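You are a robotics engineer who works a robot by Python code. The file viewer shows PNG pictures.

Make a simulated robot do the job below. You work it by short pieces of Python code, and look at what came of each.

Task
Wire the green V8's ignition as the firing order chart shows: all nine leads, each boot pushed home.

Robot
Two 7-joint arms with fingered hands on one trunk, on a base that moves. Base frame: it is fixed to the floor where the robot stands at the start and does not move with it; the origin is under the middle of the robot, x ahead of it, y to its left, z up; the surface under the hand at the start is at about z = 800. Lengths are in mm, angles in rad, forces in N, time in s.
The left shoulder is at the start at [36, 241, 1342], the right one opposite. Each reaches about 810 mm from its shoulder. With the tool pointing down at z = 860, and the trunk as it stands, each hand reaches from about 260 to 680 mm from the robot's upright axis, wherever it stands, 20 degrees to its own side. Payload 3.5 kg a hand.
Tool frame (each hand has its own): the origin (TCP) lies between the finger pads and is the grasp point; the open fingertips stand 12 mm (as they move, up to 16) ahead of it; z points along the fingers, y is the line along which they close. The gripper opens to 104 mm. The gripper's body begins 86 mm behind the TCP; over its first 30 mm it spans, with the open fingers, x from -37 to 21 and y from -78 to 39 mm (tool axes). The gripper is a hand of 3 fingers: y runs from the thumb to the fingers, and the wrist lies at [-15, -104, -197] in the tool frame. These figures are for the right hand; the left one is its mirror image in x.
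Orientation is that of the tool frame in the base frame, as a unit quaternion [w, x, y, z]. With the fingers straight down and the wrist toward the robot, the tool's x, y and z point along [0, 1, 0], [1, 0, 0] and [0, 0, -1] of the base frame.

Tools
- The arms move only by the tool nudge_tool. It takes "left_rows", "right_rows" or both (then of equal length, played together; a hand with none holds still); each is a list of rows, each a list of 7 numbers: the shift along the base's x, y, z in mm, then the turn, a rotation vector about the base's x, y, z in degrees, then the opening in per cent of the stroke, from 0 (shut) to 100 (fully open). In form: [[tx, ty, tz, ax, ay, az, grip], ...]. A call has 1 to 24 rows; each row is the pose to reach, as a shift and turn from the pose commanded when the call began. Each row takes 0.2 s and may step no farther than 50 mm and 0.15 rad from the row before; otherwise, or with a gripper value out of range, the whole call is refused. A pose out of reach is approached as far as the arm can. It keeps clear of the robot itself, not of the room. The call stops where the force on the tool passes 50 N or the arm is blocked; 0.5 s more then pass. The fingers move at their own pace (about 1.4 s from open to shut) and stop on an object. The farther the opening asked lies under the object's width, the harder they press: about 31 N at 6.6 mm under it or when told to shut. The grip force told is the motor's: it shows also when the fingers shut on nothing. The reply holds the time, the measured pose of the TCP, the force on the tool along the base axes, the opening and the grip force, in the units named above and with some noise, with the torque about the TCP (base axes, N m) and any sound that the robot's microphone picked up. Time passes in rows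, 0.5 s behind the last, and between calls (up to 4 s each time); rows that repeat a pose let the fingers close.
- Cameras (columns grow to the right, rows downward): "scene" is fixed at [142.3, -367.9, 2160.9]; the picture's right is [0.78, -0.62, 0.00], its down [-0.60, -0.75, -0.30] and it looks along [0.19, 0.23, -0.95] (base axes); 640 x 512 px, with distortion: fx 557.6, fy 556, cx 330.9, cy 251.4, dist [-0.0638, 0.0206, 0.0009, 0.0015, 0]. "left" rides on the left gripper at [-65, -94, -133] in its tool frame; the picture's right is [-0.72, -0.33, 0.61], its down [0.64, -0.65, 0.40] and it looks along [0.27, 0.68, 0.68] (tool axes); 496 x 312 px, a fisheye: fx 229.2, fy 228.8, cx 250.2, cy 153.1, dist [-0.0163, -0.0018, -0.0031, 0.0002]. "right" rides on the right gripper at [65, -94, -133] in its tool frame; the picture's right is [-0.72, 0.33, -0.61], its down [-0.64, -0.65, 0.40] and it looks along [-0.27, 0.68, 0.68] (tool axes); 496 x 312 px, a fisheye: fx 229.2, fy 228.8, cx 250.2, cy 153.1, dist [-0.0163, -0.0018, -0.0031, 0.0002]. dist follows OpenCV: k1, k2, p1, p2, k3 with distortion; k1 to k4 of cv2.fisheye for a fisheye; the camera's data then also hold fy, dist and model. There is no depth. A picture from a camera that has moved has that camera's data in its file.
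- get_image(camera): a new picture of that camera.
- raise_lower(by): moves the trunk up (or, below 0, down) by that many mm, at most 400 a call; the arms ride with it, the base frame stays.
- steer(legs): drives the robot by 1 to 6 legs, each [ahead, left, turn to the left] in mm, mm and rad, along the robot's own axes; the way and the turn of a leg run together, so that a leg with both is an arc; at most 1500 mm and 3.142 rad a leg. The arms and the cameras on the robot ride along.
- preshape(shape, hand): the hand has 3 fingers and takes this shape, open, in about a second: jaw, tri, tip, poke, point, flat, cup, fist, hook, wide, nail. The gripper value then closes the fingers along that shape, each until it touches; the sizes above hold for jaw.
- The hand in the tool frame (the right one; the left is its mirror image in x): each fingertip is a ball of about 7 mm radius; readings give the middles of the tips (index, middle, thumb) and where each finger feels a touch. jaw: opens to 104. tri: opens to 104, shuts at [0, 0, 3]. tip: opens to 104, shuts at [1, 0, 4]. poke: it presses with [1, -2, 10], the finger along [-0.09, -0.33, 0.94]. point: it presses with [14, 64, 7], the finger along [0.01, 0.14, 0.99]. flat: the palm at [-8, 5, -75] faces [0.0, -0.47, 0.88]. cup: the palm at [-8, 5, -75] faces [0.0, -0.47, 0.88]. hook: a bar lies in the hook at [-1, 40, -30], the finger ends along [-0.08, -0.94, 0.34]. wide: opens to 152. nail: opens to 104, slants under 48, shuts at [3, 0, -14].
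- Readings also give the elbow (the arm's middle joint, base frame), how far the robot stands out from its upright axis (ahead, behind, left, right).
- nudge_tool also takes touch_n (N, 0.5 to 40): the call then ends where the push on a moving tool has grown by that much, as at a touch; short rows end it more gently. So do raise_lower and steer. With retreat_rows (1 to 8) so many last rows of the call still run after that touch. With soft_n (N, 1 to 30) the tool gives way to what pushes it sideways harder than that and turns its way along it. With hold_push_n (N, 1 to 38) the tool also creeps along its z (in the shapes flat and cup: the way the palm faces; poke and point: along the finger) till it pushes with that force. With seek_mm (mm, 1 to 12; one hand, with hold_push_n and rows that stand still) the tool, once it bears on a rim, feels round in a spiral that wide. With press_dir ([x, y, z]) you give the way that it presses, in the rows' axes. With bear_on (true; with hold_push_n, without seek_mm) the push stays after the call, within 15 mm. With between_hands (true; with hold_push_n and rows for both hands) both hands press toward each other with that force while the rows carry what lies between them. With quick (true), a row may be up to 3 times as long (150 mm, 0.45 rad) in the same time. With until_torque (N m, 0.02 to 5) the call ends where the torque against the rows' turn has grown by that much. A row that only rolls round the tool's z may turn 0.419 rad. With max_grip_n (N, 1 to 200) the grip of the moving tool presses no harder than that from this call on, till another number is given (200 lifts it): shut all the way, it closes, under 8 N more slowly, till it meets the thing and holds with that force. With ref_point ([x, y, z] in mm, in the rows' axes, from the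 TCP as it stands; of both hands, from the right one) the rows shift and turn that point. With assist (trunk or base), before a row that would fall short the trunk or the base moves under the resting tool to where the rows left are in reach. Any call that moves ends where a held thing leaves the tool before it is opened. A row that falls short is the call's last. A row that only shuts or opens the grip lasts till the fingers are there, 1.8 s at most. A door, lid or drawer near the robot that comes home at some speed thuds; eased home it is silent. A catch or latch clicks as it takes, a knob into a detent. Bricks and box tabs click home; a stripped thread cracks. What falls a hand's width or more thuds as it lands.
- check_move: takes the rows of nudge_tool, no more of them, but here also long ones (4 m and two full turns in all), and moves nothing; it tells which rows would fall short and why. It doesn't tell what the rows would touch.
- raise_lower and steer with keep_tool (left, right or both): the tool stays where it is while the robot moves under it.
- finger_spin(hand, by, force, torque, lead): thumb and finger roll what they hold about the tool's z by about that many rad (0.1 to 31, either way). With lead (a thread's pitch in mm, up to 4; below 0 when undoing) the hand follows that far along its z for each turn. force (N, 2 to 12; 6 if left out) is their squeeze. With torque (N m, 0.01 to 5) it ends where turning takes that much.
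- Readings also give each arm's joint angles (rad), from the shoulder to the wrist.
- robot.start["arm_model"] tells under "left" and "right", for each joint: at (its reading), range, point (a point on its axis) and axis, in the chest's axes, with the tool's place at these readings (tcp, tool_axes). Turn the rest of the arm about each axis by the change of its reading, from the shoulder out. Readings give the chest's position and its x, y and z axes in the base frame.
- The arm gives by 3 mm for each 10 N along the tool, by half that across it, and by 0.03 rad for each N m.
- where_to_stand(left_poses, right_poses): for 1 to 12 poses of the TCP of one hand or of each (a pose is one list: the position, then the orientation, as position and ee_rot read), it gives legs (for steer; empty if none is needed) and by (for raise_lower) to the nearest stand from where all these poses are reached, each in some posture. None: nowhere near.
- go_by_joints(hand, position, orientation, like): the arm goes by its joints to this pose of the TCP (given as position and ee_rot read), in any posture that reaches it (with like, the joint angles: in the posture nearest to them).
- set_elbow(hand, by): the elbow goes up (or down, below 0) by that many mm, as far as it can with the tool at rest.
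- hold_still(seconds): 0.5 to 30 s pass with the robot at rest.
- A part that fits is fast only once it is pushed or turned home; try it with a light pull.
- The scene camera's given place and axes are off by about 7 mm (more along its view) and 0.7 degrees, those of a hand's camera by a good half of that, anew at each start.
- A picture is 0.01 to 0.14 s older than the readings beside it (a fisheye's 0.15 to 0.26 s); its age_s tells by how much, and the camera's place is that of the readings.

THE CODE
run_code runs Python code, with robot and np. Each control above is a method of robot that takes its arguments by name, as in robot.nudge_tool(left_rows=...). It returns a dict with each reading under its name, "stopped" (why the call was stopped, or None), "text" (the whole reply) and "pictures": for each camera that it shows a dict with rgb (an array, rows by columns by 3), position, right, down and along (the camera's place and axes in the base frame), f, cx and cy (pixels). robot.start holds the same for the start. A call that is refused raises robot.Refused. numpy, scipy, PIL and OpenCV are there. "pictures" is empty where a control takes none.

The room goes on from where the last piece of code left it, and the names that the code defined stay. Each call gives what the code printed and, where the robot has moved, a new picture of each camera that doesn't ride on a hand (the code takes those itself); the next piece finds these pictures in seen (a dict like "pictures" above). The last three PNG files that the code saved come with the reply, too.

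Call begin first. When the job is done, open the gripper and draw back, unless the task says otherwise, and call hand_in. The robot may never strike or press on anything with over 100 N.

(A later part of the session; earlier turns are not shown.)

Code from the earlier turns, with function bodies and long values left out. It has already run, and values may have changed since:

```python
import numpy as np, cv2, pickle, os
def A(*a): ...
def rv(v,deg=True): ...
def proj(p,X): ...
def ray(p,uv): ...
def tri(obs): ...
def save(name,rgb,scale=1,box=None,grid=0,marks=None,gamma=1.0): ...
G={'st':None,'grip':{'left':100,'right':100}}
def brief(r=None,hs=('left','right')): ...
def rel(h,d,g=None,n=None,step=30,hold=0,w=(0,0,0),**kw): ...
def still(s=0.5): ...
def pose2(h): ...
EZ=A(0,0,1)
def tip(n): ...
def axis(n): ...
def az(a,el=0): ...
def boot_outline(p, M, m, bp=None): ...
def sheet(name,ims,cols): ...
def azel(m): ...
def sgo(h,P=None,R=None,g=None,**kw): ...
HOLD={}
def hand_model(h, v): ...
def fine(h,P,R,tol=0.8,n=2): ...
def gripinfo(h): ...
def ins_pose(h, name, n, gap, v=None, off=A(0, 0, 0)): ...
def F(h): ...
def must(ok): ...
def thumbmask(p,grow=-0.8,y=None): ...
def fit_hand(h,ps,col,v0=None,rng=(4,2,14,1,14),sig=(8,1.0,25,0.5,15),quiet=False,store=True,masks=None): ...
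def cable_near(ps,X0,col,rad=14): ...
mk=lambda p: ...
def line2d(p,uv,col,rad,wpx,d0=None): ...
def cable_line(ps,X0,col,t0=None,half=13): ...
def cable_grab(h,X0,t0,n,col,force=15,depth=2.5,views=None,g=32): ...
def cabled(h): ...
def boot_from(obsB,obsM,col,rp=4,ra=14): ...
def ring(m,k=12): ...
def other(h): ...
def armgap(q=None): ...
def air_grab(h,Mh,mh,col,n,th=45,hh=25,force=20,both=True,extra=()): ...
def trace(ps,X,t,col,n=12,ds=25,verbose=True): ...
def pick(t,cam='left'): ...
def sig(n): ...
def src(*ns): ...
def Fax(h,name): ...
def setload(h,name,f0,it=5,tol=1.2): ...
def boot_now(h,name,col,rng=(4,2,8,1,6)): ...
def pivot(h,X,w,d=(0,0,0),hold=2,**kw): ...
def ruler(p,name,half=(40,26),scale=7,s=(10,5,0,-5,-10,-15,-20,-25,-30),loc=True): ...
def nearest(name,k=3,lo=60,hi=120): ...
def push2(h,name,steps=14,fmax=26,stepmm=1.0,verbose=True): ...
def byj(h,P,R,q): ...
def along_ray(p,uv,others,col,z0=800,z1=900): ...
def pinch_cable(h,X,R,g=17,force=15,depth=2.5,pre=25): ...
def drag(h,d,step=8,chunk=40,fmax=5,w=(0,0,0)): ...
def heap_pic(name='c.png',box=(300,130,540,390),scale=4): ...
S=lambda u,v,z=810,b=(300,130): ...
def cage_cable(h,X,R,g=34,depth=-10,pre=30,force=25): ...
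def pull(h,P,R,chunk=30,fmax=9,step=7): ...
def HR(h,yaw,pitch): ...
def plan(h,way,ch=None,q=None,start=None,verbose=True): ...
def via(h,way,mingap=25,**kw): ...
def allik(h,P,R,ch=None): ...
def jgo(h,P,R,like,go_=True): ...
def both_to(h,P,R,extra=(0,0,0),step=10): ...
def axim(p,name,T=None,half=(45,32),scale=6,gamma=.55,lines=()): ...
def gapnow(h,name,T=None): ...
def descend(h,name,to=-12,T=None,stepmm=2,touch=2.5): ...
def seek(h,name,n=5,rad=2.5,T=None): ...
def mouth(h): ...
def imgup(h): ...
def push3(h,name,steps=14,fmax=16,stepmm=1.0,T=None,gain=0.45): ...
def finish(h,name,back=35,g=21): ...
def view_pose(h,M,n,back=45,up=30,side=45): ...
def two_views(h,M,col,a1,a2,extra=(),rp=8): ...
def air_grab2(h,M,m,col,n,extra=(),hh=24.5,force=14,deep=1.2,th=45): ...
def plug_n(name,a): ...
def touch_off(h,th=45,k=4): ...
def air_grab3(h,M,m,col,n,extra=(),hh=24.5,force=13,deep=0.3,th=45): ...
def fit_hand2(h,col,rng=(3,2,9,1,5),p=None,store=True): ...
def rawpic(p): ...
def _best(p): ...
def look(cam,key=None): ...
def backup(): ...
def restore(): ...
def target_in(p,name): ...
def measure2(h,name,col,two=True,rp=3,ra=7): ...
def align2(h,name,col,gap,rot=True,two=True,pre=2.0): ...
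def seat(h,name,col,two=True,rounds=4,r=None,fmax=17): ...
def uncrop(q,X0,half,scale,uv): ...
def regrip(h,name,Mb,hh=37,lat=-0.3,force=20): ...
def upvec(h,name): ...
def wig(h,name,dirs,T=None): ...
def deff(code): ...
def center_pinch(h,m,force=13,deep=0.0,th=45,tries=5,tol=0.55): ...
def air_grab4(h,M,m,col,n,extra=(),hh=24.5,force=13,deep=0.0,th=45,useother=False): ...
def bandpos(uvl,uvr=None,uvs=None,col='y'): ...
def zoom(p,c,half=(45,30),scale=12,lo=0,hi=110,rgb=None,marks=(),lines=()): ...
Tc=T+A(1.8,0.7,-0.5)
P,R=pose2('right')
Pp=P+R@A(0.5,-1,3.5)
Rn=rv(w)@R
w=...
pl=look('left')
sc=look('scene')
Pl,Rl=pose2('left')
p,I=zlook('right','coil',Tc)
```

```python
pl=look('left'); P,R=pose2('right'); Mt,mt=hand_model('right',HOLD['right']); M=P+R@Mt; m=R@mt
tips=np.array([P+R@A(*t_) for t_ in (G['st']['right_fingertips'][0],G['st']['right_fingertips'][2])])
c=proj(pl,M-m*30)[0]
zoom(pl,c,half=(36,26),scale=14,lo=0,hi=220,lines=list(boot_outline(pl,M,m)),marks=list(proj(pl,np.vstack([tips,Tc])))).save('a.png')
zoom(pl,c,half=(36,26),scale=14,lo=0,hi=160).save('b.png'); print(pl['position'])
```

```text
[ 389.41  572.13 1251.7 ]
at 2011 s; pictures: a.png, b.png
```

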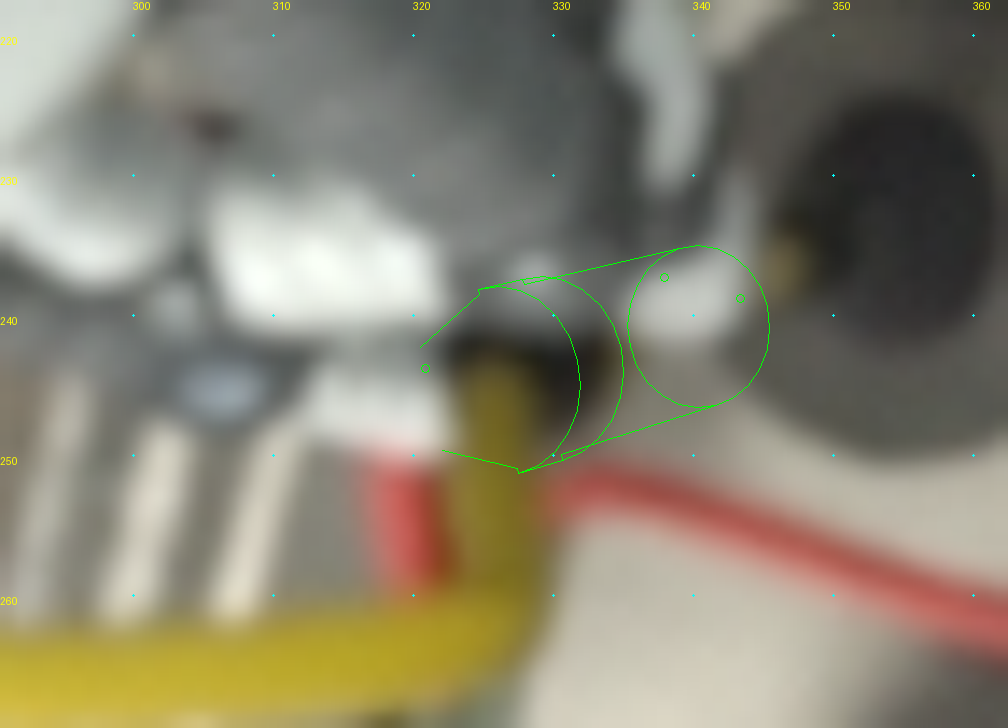

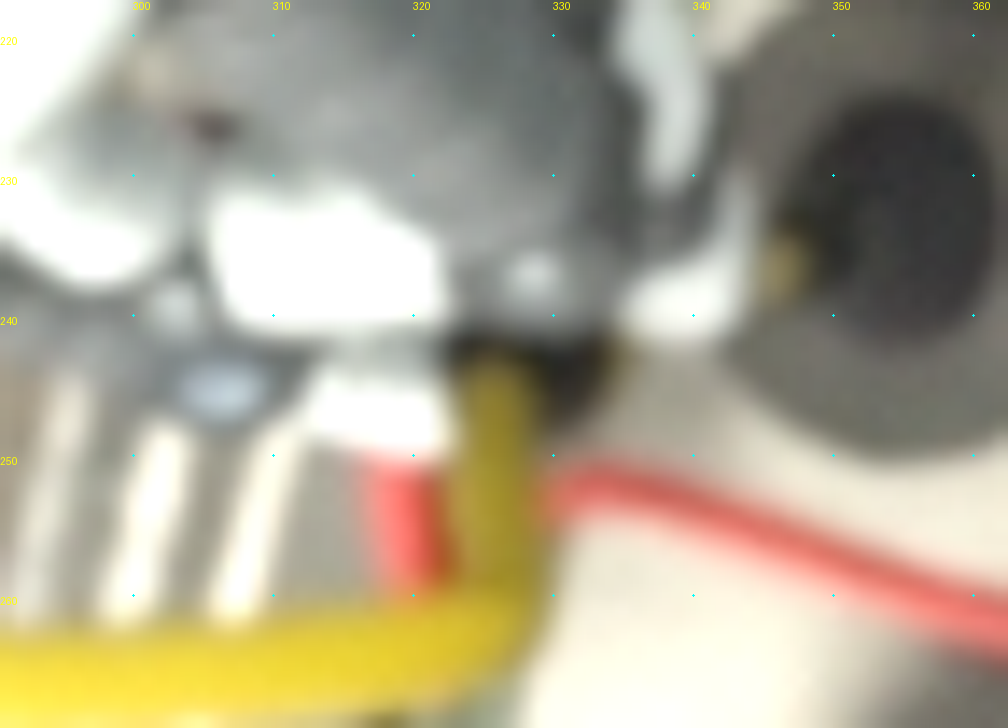

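```python
P,R=pose2('right'); Pp=P+R@A(0.5,-1,3.5)
w=np.cross(az(222),EZ)*10
if -(rv(w)@R)[2,2]>-R[2,2]: w=-w
pivot('right',Pp,w,d=(1,2,3))
Pl,Rl=pose2('left'); pull('left',A(420,424,1156),Rl,chunk=15,fmax=4)
rel('right',(0,0,0),g=0,hold=2,max_grip_n=10)
p,I=zlook('right','coil',Tc,outline=False)
v=fit_hand('right',[p],'y',v0=A(24,-2.5,38,-1,0),rng=(4,4,16,1,25),sig=(8,3,25,0.5,25),masks=[thumbmask(p)])
p,I2=zlook('right','coil',Tc,scale=9); sheet('a.png',[I.resize(I2.size),I2],2); gripinfo('right'); print(armgap())
```

```text
[ 427.  435. 1148.] [-0.6 -0.2  1.9] [ 0.1  0.6 -1.5] sp 4.2  221
[ 420.  424. 1156.] [-0.9 -0.1  0.2] [ 0.3  0.1 -0.9] sp 3.9  229
right in hand: hh,off,theta,y,yaw [ 23.17  -4.96  39.01   0.13 -16.29] score 19.1 touch [[0.1, 7.2, 3.5], None, [-0.7, -9.0, 4.0]] 
Traceback (most recent call last):
  File "code304", line 9, in <module>
    p,I2=zlook('right','coil',Tc,scale=9); sheet('a.png',[I.resize(I2.size),I2],2); gripinfo('right'); print(armgap())
                                           ~~~~~^^^^^^^^^^^^^^^^^^^^^^^^^^^^^^^^^^
  File "code26", line 29, in sheet
    h=max(i.shape[0] for i in ims); w=max(i.shape[1] for i in ims); rows=-(-len(ims)//cols)
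  File "code26", line 29, in <genexpr>
    h=max(i.shape[0] for i in ims); w=max(i.shape[1] for i in ims); rows=-(-len(ims)//cols)
          ^^^^^^^
AttributeError: 'Image' object has no attribute 'shape'. Did you mean: 'save'?
at 2016 s; pictures: scene
```

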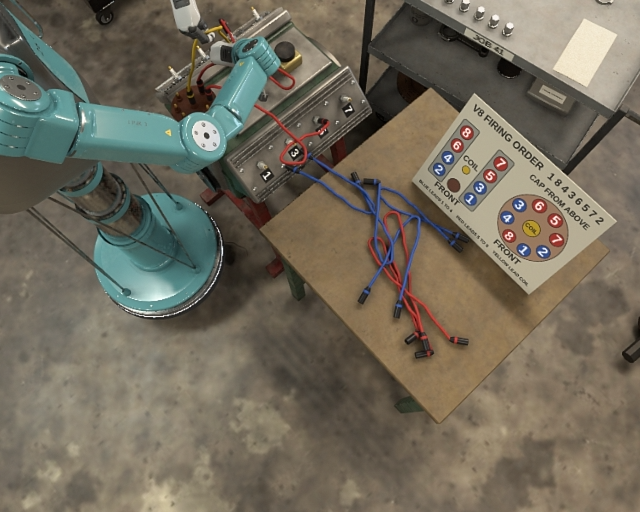

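```python
pl=look('left'); P,R=pose2('right'); Mt,mt=hand_model('right',HOLD['right']); M=P+R@Mt; m=R@mt; print(M-Tc,azel(m))
I3=zoom(pl,proj(pl,M-m*30)[0],half=(36,24),scale=11,lo=0,hi=200,lines=list(boot_outline(pl,M,m)),marks=list(proj(pl,Tc)))
sheet('a.png',[np.array(I2),np.array(I3)],2); gripinfo('right'); print(armgap())
```

```text
[ 5.2  -1.05 16.62] (316.2, -73.6)
right w 5.4 gf 9.7 tips [[0.4, 11.0, 4.9], [-8.7, -2.2, -58.5], [-0.6, -14.2, 2.9]] touch [[-0.6, 7.2, 3.5], None, [-1.3, -9.6, 3.4]]
(63, 'palm', 'wrist')
at 2016 s; pictures: a.png
```

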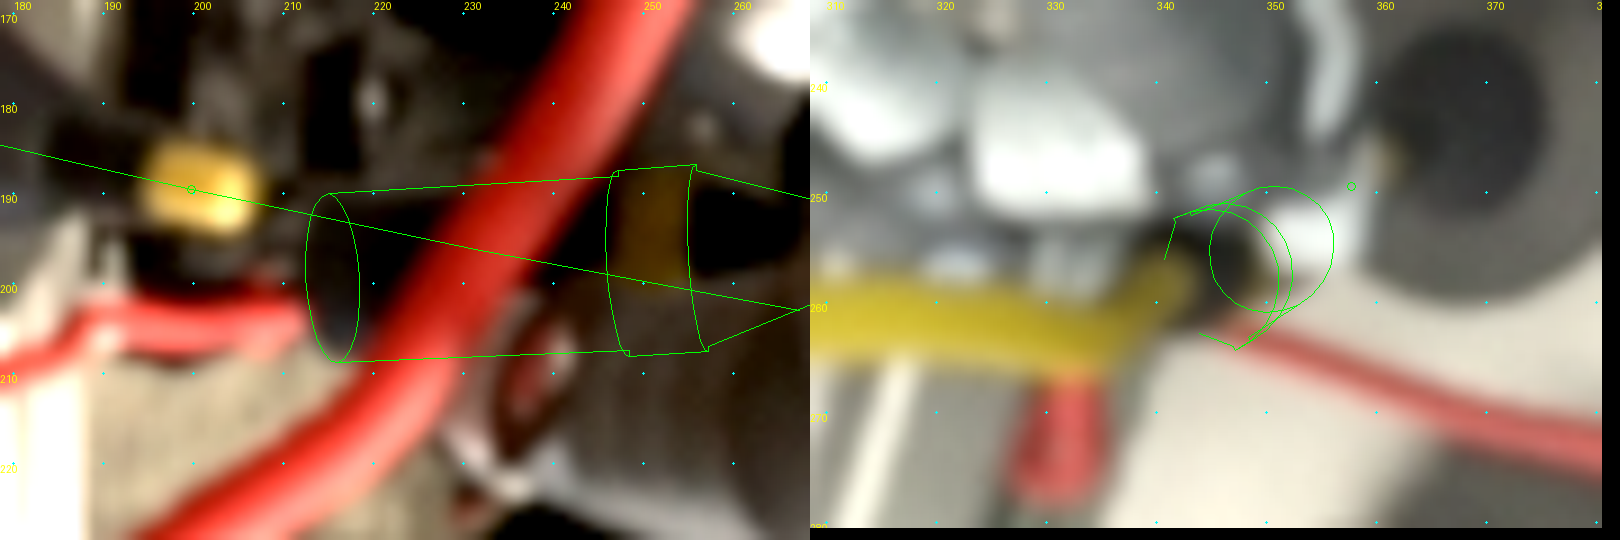

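```python
deff('''
def look2(h,name,T,col,fit=True,rng=(3,3,10,1,12),lo=15,hi=130,oth=True):
    if fit:
        still(0.5); p=look(h); v0=HOLD[h].copy()
        fit_hand(h,[p],col,v0=v0,rng=rng,sig=(8,3,25,0.5,25),masks=[thumbmask(p)] )
    p,I=zlook(h,name,T,scale=9,lo=lo,hi=hi); ims=[np.array(I)]
    P,R=pose2(h); Mt,mt=hand_model(h,HOLD[h]); M=P+R@Mt; m=R@mt; ax=axis(name); d=M-T
    print('lat',(d-ax*(d@ax)).round(1),'gap %.1f'%(d@ax),'tilt %.1f'%np.degrees(np.arccos(-m@ax)),(m+ax).round(2))
    if oth:
        q=look(other(h)); ims.append(np.array(zoom(q,proj(q,M-m*20)[0],half=(36,24),scale=11,lo=0,hi=200,lines=list(boot_outline(q,M,m)),marks=list(proj(q,T)))))
    sheet('a.png',ims,2); return p
''')
put_over('right','coil',Tc,10); print(F('left'),F('right'))
p=look2('right','coil',Tc,'y'); gripinfo('right')
```

```text
turn [11.3 11.8 -0. ] shift [-5.2  1.1 -6.6]
[-0.31 -0.71  0.29] [-0.29 -0.06 -0.52]
right in hand: hh,off,theta,y,yaw [23.62 -2.53 49.88  0.21 -6.75] score 15.0 touch [[-0.5, 7.2, 4.4], None, [-2.2, -8.5, 4.2]] 
lat [-8. -1.  0.] gap 8.4 tilt 14.4 [-0.25 -0.    0.03]
right w 5.4 gf 10.7 tips [[0.4, 11.0, 4.9], [-8.7, -2.2, -58.5], [-0.6, -14.2, 2.9]] touch [[-0.1, 6.5, 3.5], None, [-2.4, -8.9, 3.7]]
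at 2019 s; pictures: scene, a.png
```

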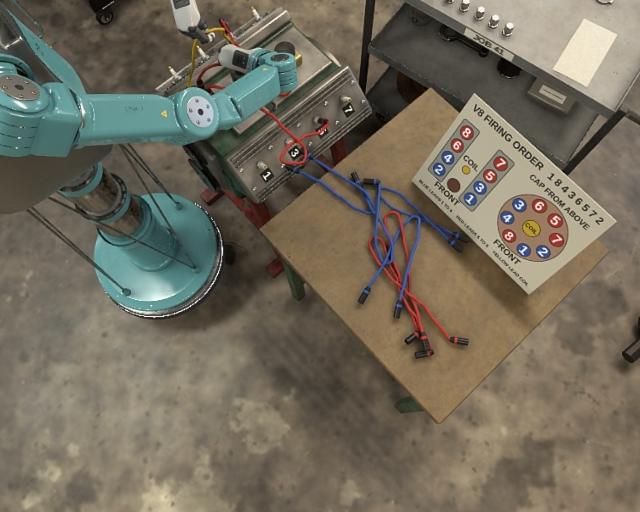

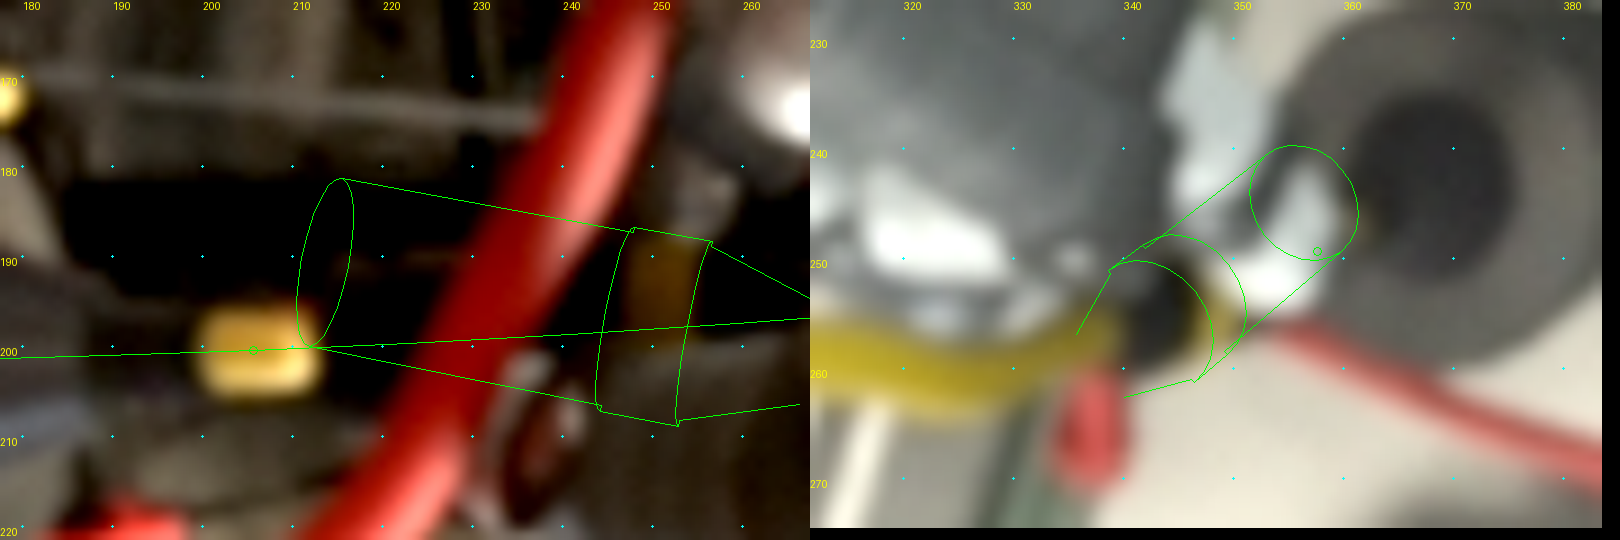

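```python
HOLD['right']=A(23.2,-4.96,39,0.1,-16.3)
p=look2('right','coil',Tc,'y',fit=False,lo=5,hi=60)
```

```text
lat [-0.2  0.6  0. ] gap 8.5 tilt 0.2 [-0.  0.  0.]
at 2020 s; pictures: scene, a.png
```

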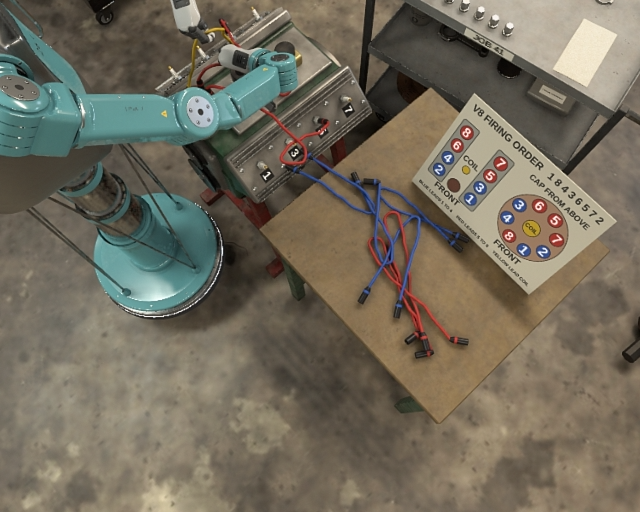

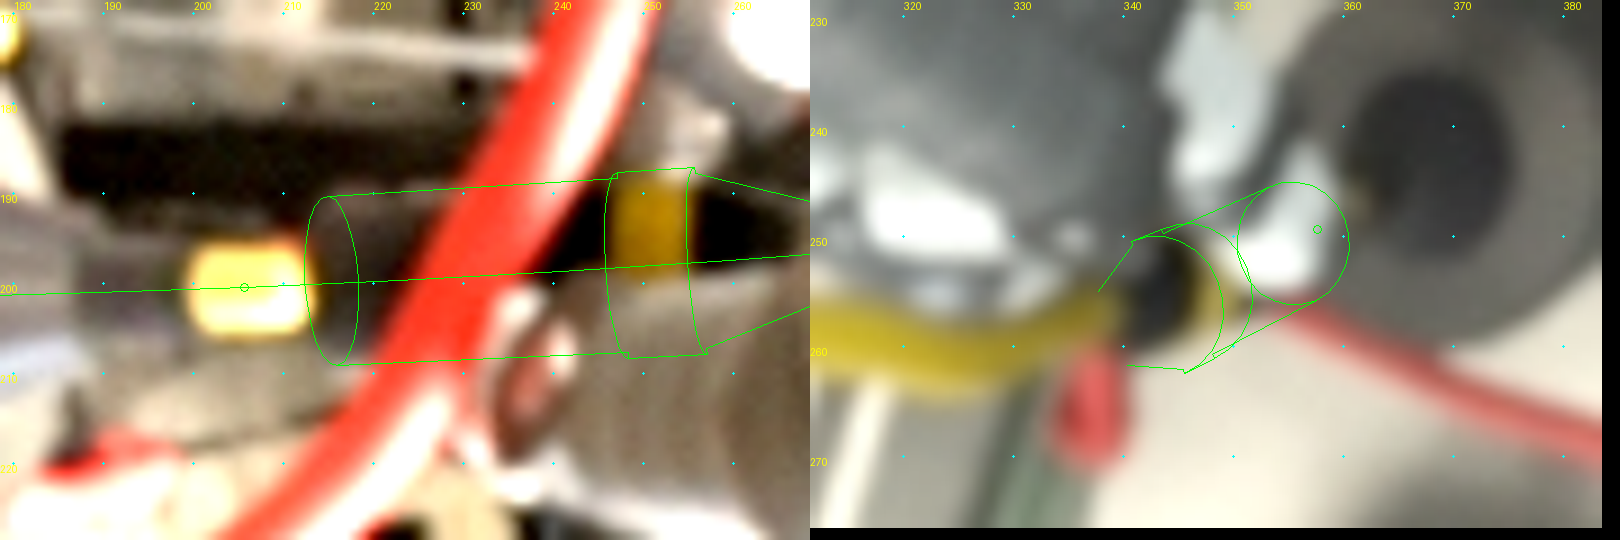

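```python
pl=look('left')
T2,e=tri([(p,(206,200.6)),(pl,(361.3,246.8))]); print(T2-Tc,e)
o=A(*p['position']); rr=ray(p,(206,200.6)).ravel(); T3=o+rr*((T2-o)@rr); print(T3-Tc)
Tc=Tc+0.75*(T3-Tc)
put_over('right','coil',Tc,7,rot=0)
Pl,Rl=pose2('left'); rel('left',(2,0,-6))
descend('right','coil',to=-4,T=Tc)
p=look2('right','coil',Tc,'y',fit=False,lo=5,hi=80)
```

```text
[-0.8   3.02 -1.38] [[-0.77 -1.64]
 [-1.23  2.62]]
[ 0.63  2.98 -0.84]
turn [-0. -0.  0.] shift [ 0.7  1.7 -2.1]
  gap -4.0 F 3.3 [-0.8  0.3  0. ]
descend ends at gap -4.0
lat [-0.  -0.5  0. ] gap -4.1 tilt 0.1 [-0.  0.  0.]
at 2028 s; pictures: scene, a.png
```

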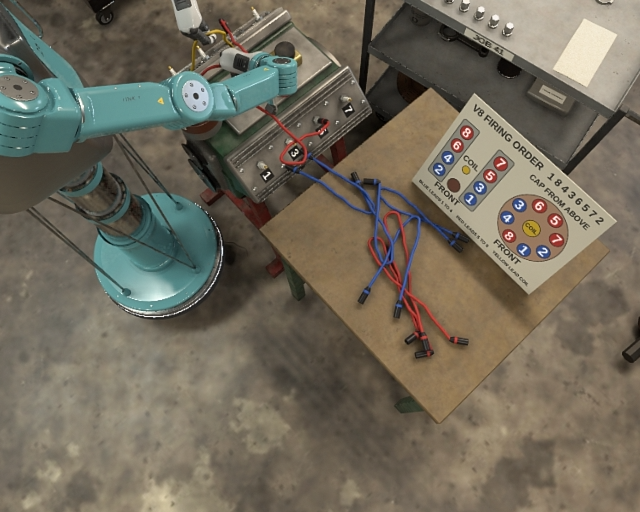

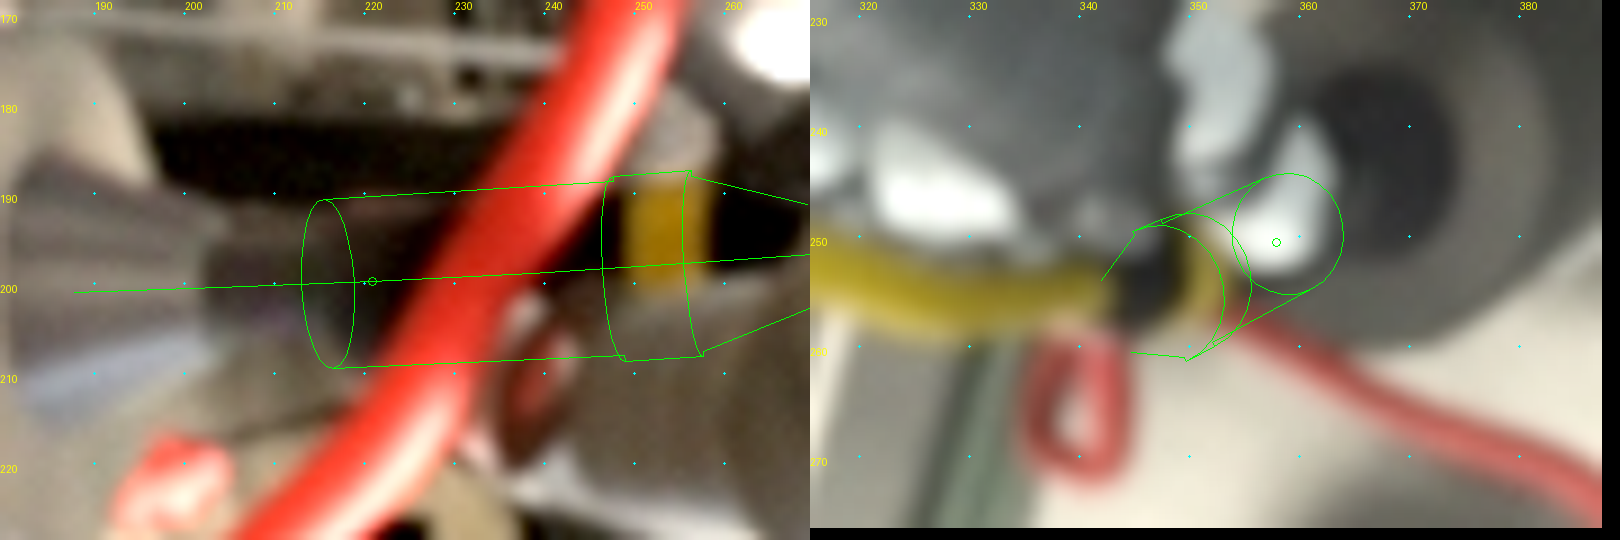

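```python
rel('left',(2,0,-4))
seek('right','coil',n=4.5,rad=2.5,T=Tc); print(F('left'))
p=look2('right','coil',Tc,'y',fit=False,lo=5,hi=80); gripinfo('right')
```

```text
seek: None  went 2.5 [-0.5 -3.4  0. ] gap -6.9 (0.59, array([-0.18,  0.32,  0.  ]))
[ 0.16 -0.19  1.26]
lat [-0.1 -2.5  0. ] gap -7.1 tilt 0.7 [0.01 0.01 0.  ]
right w 6.1 gf 9.4 tips [[1.7, 9.5, 3.4], [-8.7, -2.2, -58.5], [-2.1, -13.7, 3.2]] touch [[-0.2, 6.7, 4.3], None, [-2.6, -8.4, 4.6]]
at 2046 s; pictures: scene, a.png
```

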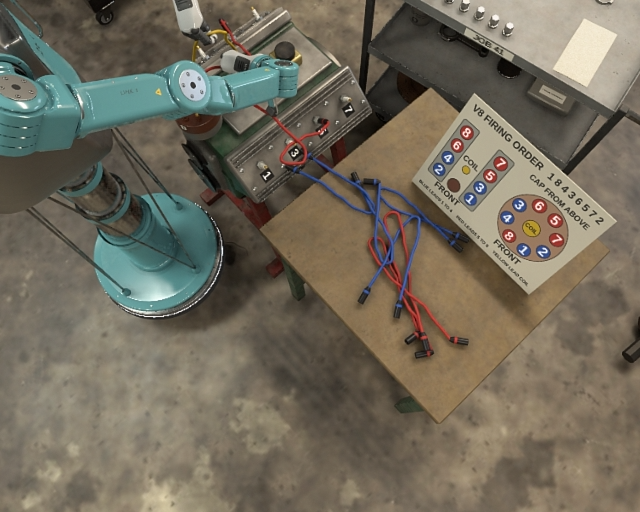

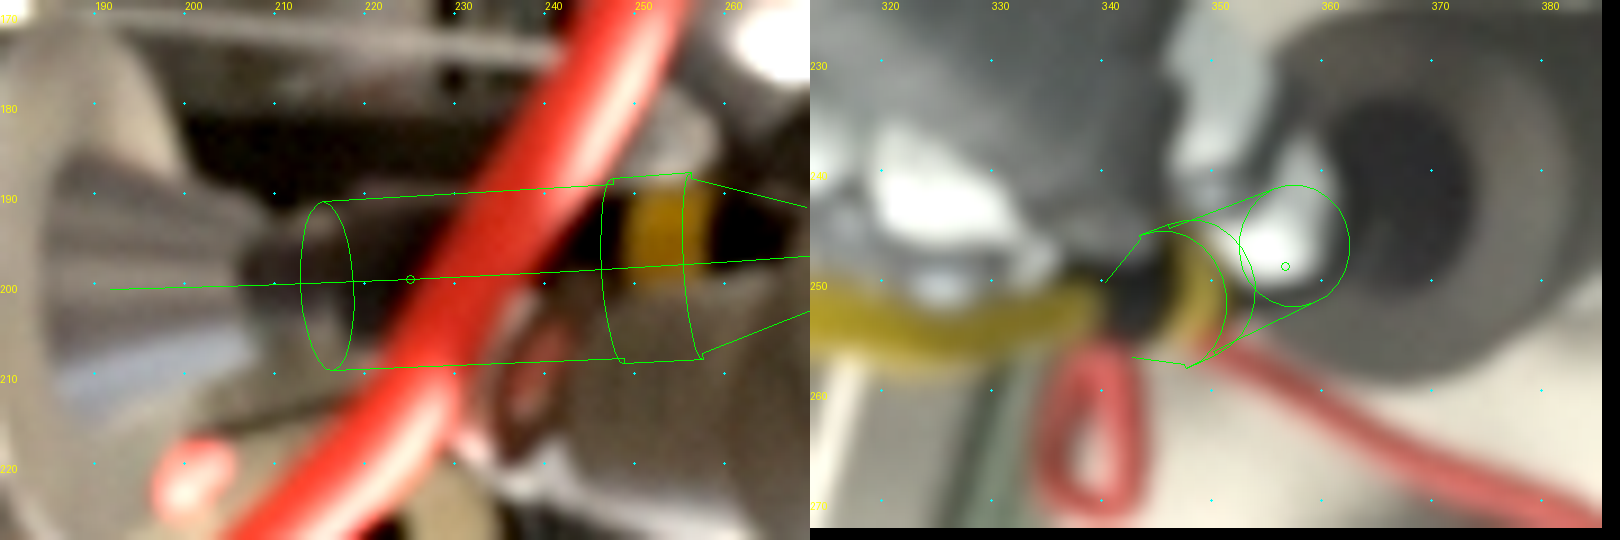

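```python
HOLD['right'][0]=21.0
rel('left',(1,0,-5))
descend('right','coil',to=-12,T=Tc,stepmm=1.5)
p=look2('right','coil',Tc,'y',fit=False,lo=5,hi=80); print(Fax('right','coil'),F('left'))
```

```text
gap -7.5 F 3.5 [0.4 0.4 0. ]
descend ends at gap -7.5
lat [-1.9 -4.1  0. ] gap -7.5 tilt 0.7 [0.01 0.01 0.  ]
(3.52, array([-0.14,  0.14,  0.  ])) [ 0.03 -0.38  1.43]
at 2050 s; pictures: scene, a.png
```

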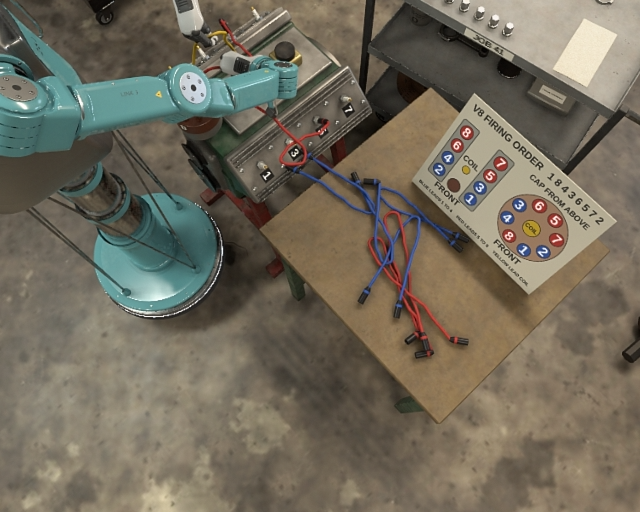

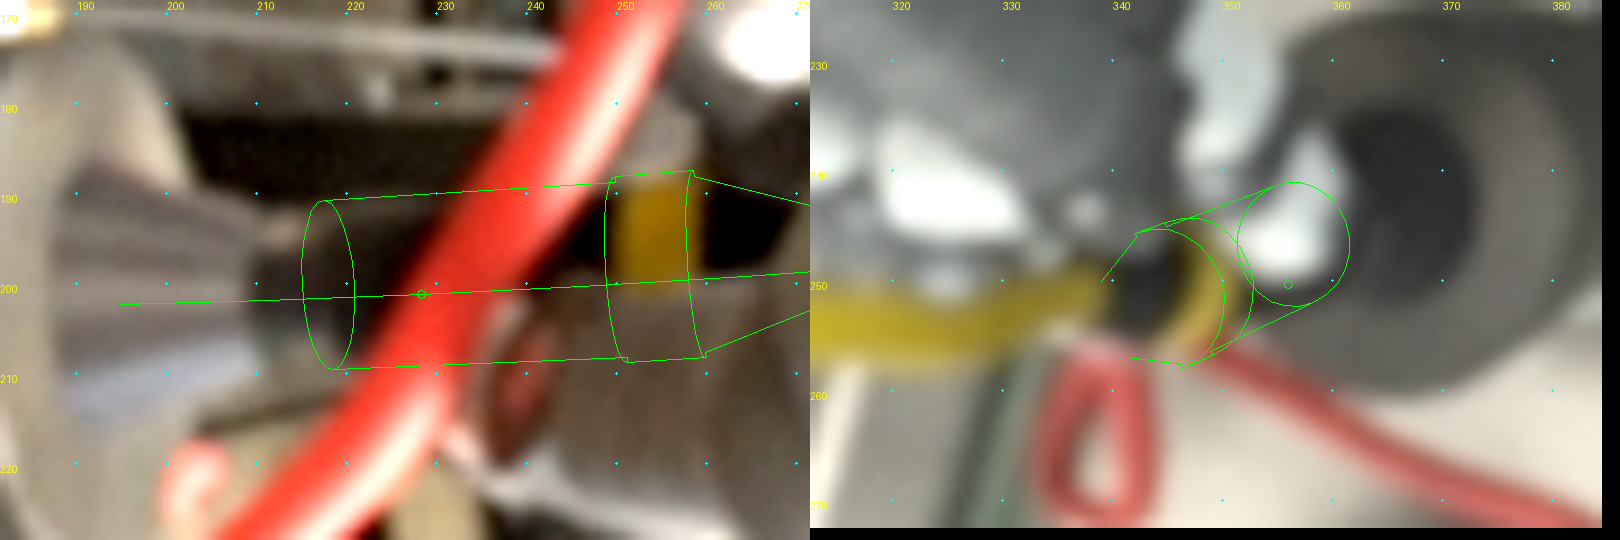

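```python
HOLD['right'][0]=20.0
Tc=Tc+A(0,-1.6,0)
rel('right',(0,0,3),hold=1)
put_over('right','coil',Tc,-2.5,rot=0); 
P,R=pose2('right'); Mt,mt=hand_model('right',HOLD['right']); print(P+R@Mt-Tc)
descend('right','coil',to=-12,T=Tc,stepmm=1.2)
p=look2('right','coil',Tc,'y',fit=False,lo=5,hi=80); print(Fax('right','coil'),F('left'))
```

```text
turn [-0.  0.  0.] shift [0.6 1.5 2.7]
[-0.5  -1.84 -3.73]
  gap -6.4 F 3.1 [ 0.7 -0.9  0. ]
descend ends at gap -6.4
lat [-1.9 -0.8  0. ] gap -6.4 tilt 0.7 [0.01 0.01 0.  ]
(3.48, array([ 0.48, -0.59,  0.  ])) [-0.19 -0.12  1.94]
at 2056 s; pictures: scene, a.png
```

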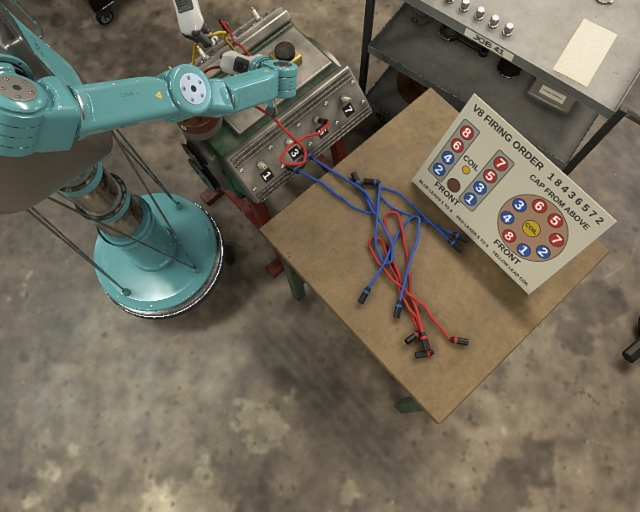

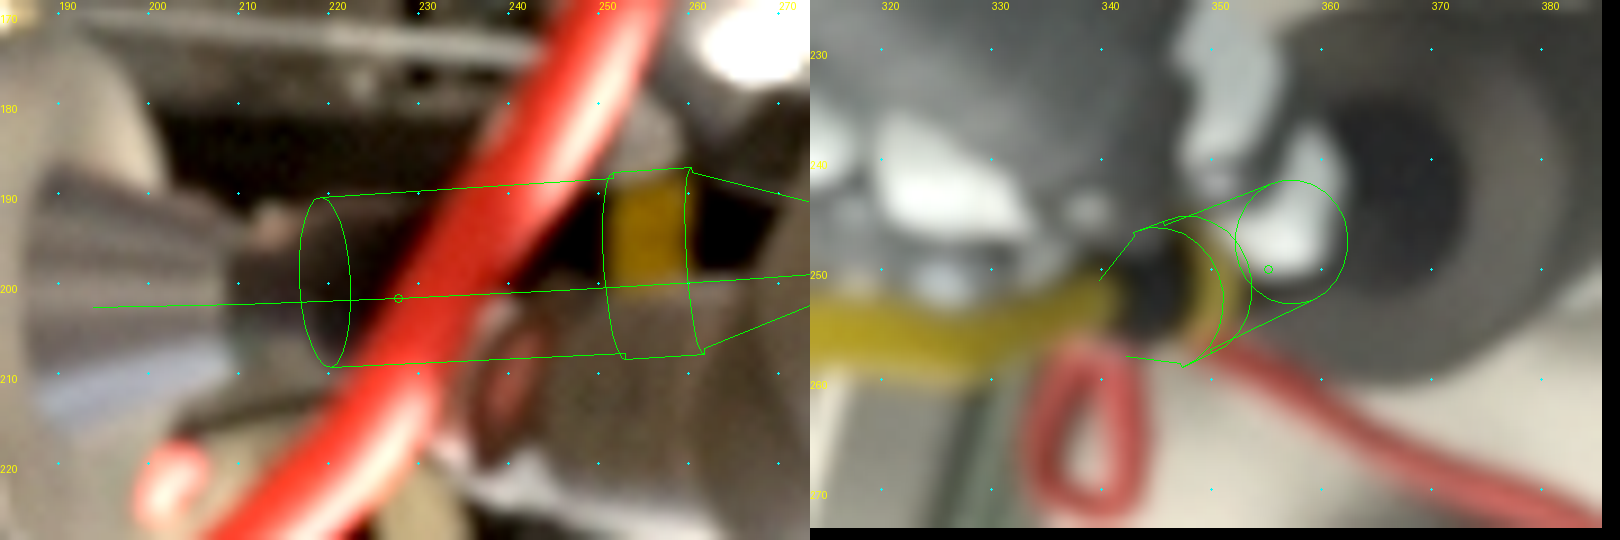

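```python
def latnow(h,name,T):
    P,R=pose2(h); Mt,mt=hand_model(h,HOLD[h]); d=P+R@Mt-T; ax=axis(name); return (d-ax*(d@ax)).round(1)
for d in [(1,0,0),(1,0,0),(0.7,0,0)]:
    r=rel('right',d,hold=2); f=Fax('right','coil'); print(latnow('right','coil',Tc),'gap %.1f F %.1f'%(gapnow('right','coil',Tc),f[0]),f[1].round(1))
descend('right','coil',to=-12,T=Tc,stepmm=1.2)
p=look2('right','coil',Tc,'y',fit=False,lo=5,hi=80); print(Fax('right','coil'),F('left'))
```

```text
[-1.9 -1.   0. ] gap -6.4 F 2.8 [ 0.6 -0.4  0. ]
[-2.3 -1.3  0. ] gap -6.6 F 1.5 [ 0.4 -0.2  0. ]
[-1.1 -1.8  0. ] gap -5.6 F -0.4 [-0.1  0.9  0. ]
  gap -6.3 F 3.1 [-0.8  0.4  0. ]
descend ends at gap -6.3
lat [-1.3 -0.9  0. ] gap -6.3 tilt 0.8 [0.01 0.01 0.  ]
(3.13, array([-0.68,  0.27,  0.  ])) [ 0.16 -0.07  1.44]
at 2060 s; pictures: scene, a.png
```

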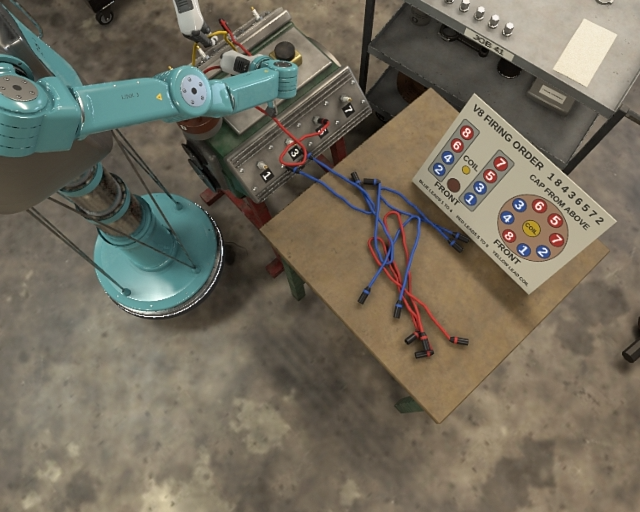

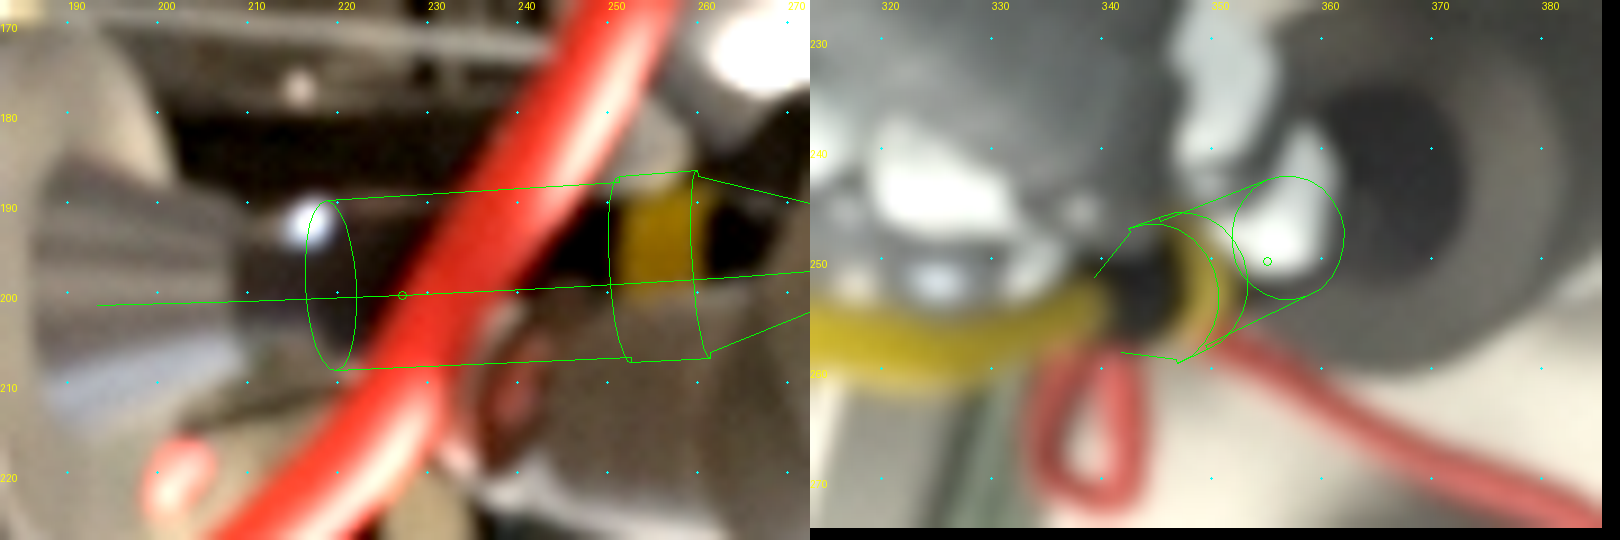

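```python
P,R=pose2('right'); Mt,mt=hand_model('right',HOLD['right']); M=P+R@Mt
pivot('right',M,A(-8,0,0),d=(0.5,1.0,0)); print(Fax('right','coil'),latnow('right','coil',Tc),pose2('right')[0]-P)
descend('right','coil',to=-12,T=Tc,stepmm=1.2)
p=look2('right','coil',Tc,'y',fit=False,lo=5,hi=80); print(Fax('right','coil'),F('left'))
```

```text
(2.87, array([-0.12, -1.1 ,  0.  ])) [ 0.7 -0.8  0. ] [ 2.07  3.3  -0.67]
  gap -8.2 F 4.3 [-1.5 -1.3  0. ]
descend ends at gap -8.2
lat [ 1.2 -0.8  0. ] gap -8.2 tilt 7.6 [ 0.   -0.13  0.01]
(4.64, array([-1.07, -1.48,  0.  ])) [0.69 0.15 0.83]
at 2063 s; pictures: scene, a.png
```

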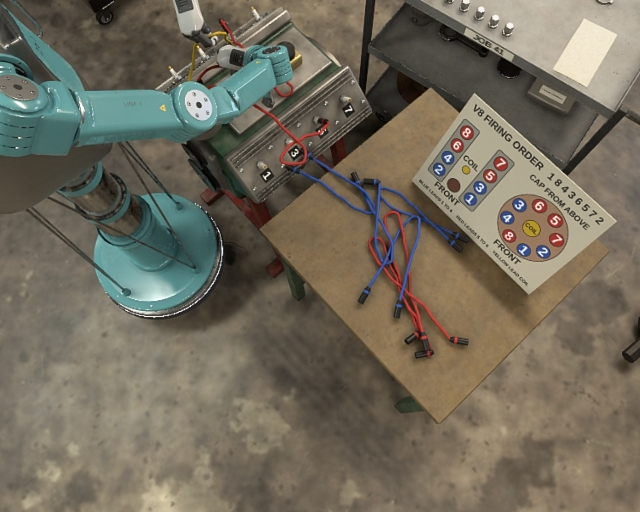

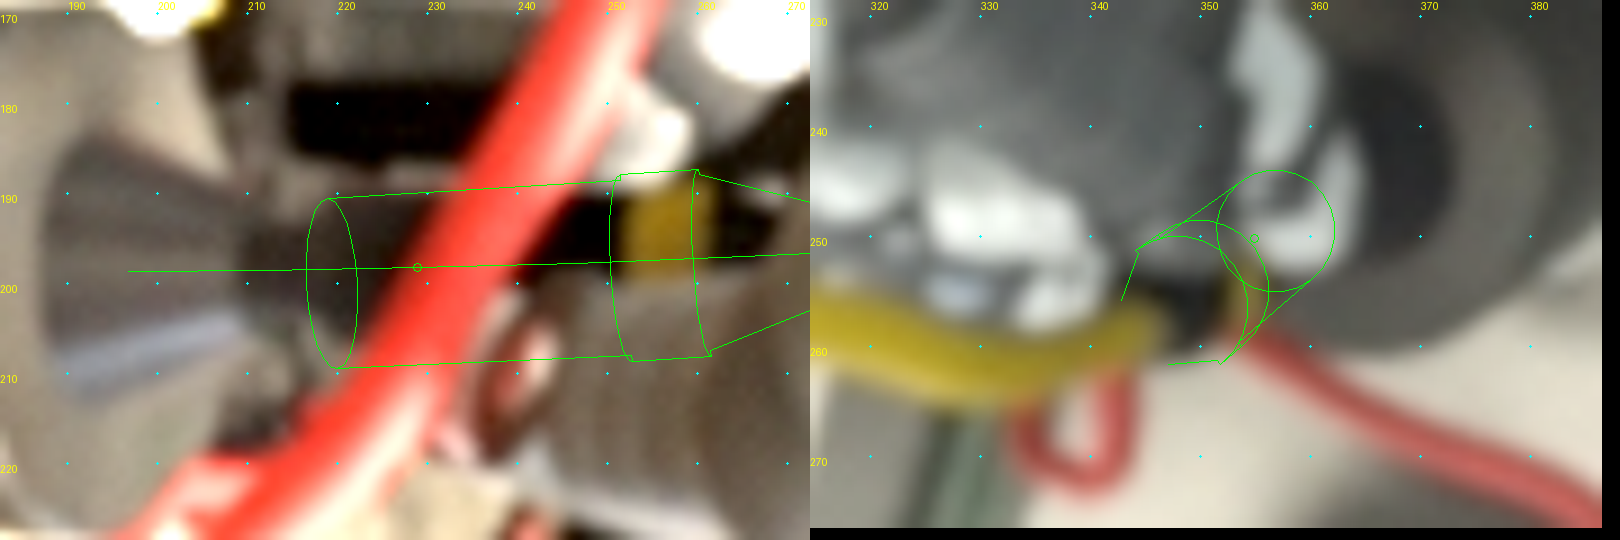

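```python
rel('left',(1,0,-3))
o=push3('right','coil',steps=3,fmax=7,T=Tc)
setload('right','coil',2.0)
rel('right',(0,0,0),g=20,hold=4,max_grip_n=200); still(0.5); print(F('right'),F('left'))
p,I=zlook('right','coil',Tc,outline=False,lo=5,hi=110,scale=9); pl=look('left')
sheet('a.png',[np.array(I),np.array(zoom(pl,proj(pl,Tc+20*EZ)[0],half=(36,24),scale=11,lo=0,hi=200,marks=list(proj(pl,np.array([Tc,Tc+21*EZ,Tc-31*EZ])))))],2)
```

```text
1 gap -9.4 [-0.3 -0.5  0. ] F 4.8 [-1.3 -0.8  0. ]  5.9 [-3.4, -12.5, 2.5]
 2 gap -9.8 [-0.9 -0.2  0. ] F 5.9 [-1.2 -0.9  0. ]  5.8 [-3.4, -12.5, 2.5]
 3 gap -10.8 [-0.9 -0.9  0. ] F 7.3 [-1.6 -0.8  0. ]  5.8 [-3.4, -12.5, 2.5]
[-0.47 -0.13  0.16] [0.34 0.06 1.55]
at 2071 s; pictures: scene, a.png
```

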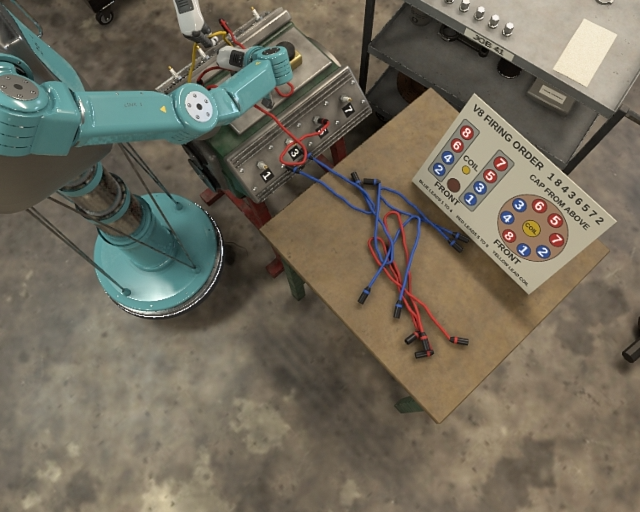

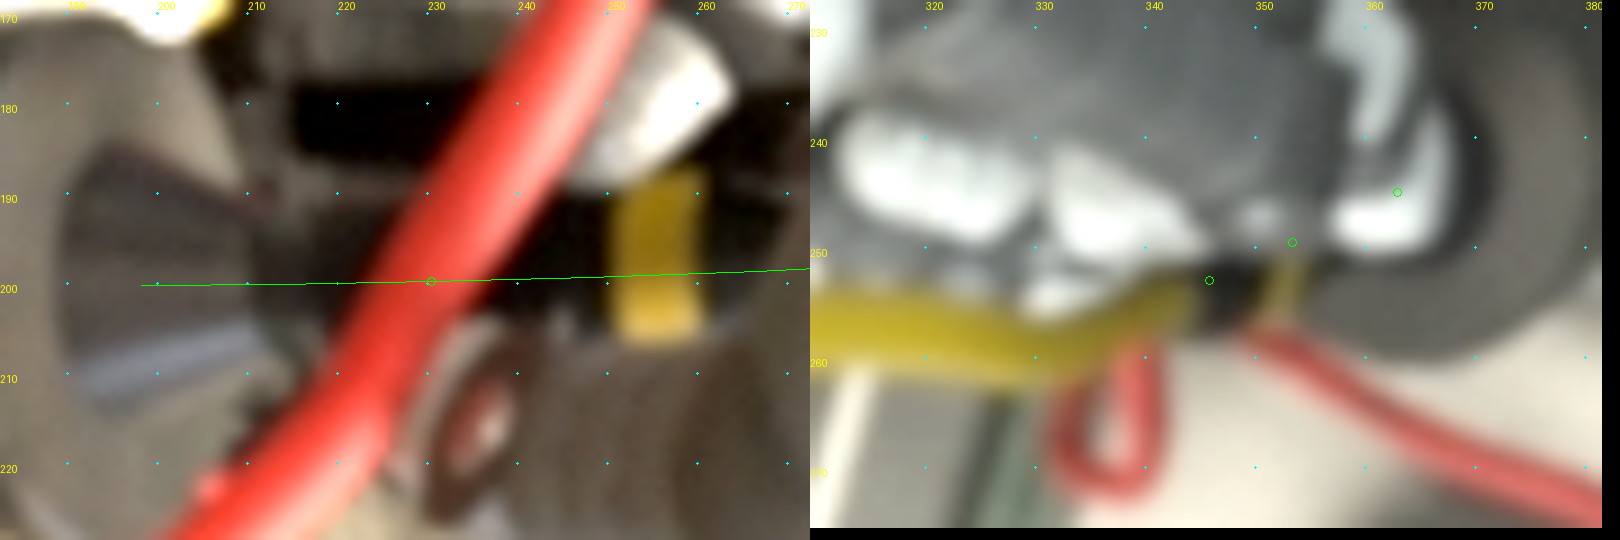

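```python
deff('''
def snapped(r): return 'snap' in str(r.get('heard',''))
def drive_home(h,name,T=None,fmax=19.5):
    ax=axis(name); e1=upvec(h,name); e2=np.cross(ax,e1); got=False
    def load(f0,n):
        for i in range(n):
            f,lat=Fax(h,name)
            if f>=f0: return False
            d=-ax*1.2; l=np.linalg.norm(lat)
            if l>1.5: d=d+lat/l*min(0.6,0.3*(l-1.0))
            r=rel(h,d,hold=2); f,lat=Fax(h,name)
            print('  gap %.1f F %.1f'%(gapnow(h,name,T),f),lat.round(1),r.get('heard','') or '','gf %.0f'%r[h+'_grip_force'])
            if snapped(r): return True
            if r['stopped']: raise Halt(r['stopped'])
        return False
    if load(16,14): return True
    for amp,f0 in ((1.3,17.5),(1.8,fmax),(2.2,fmax+2)):
        for d in [-e1,-e1,e2,e2,-e2,-e2,-e2,-e2,e2,e2,e1,e1,e1,-e1]:
            r=rel(h,d*amp,hold=1)
            if snapped(r): print('  snap on rocking',(d*amp).round(1)); return True
            if Fax(h,name)[0]<f0-2.5 and load(f0,3): return True
        print('  round done',Fax(h,name),'gap %.1f'%gapnow(h,name,T))
        if load(f0+1,3): return True
    return False
''')
v=A(36.5,-0.3,42,-0.6,0)
Pg,Rg=ins_pose('right','coil',az(222),-11,v=v,off=Tc-tip('coil')+A(-0.7,0,0))
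rel('right',(0,0,0),g=24,hold=1)
must(sgo('right',Pg,Rg,step=5)); fine('right',Pg,Rg); HOLD['right']=v; print(F('right'),armgap())
p=look2('right','coil',Tc,'y',fit=False,lo=5,hi=110)
```

```text
[0.4 0.2 0.6] (60, 'palm', 'wrist')
lat [-0.1  0.6  0. ] gap -11.5 tilt 0.3 [ 0. -0.  0.]
at 2074 s; pictures: scene, a.png
```

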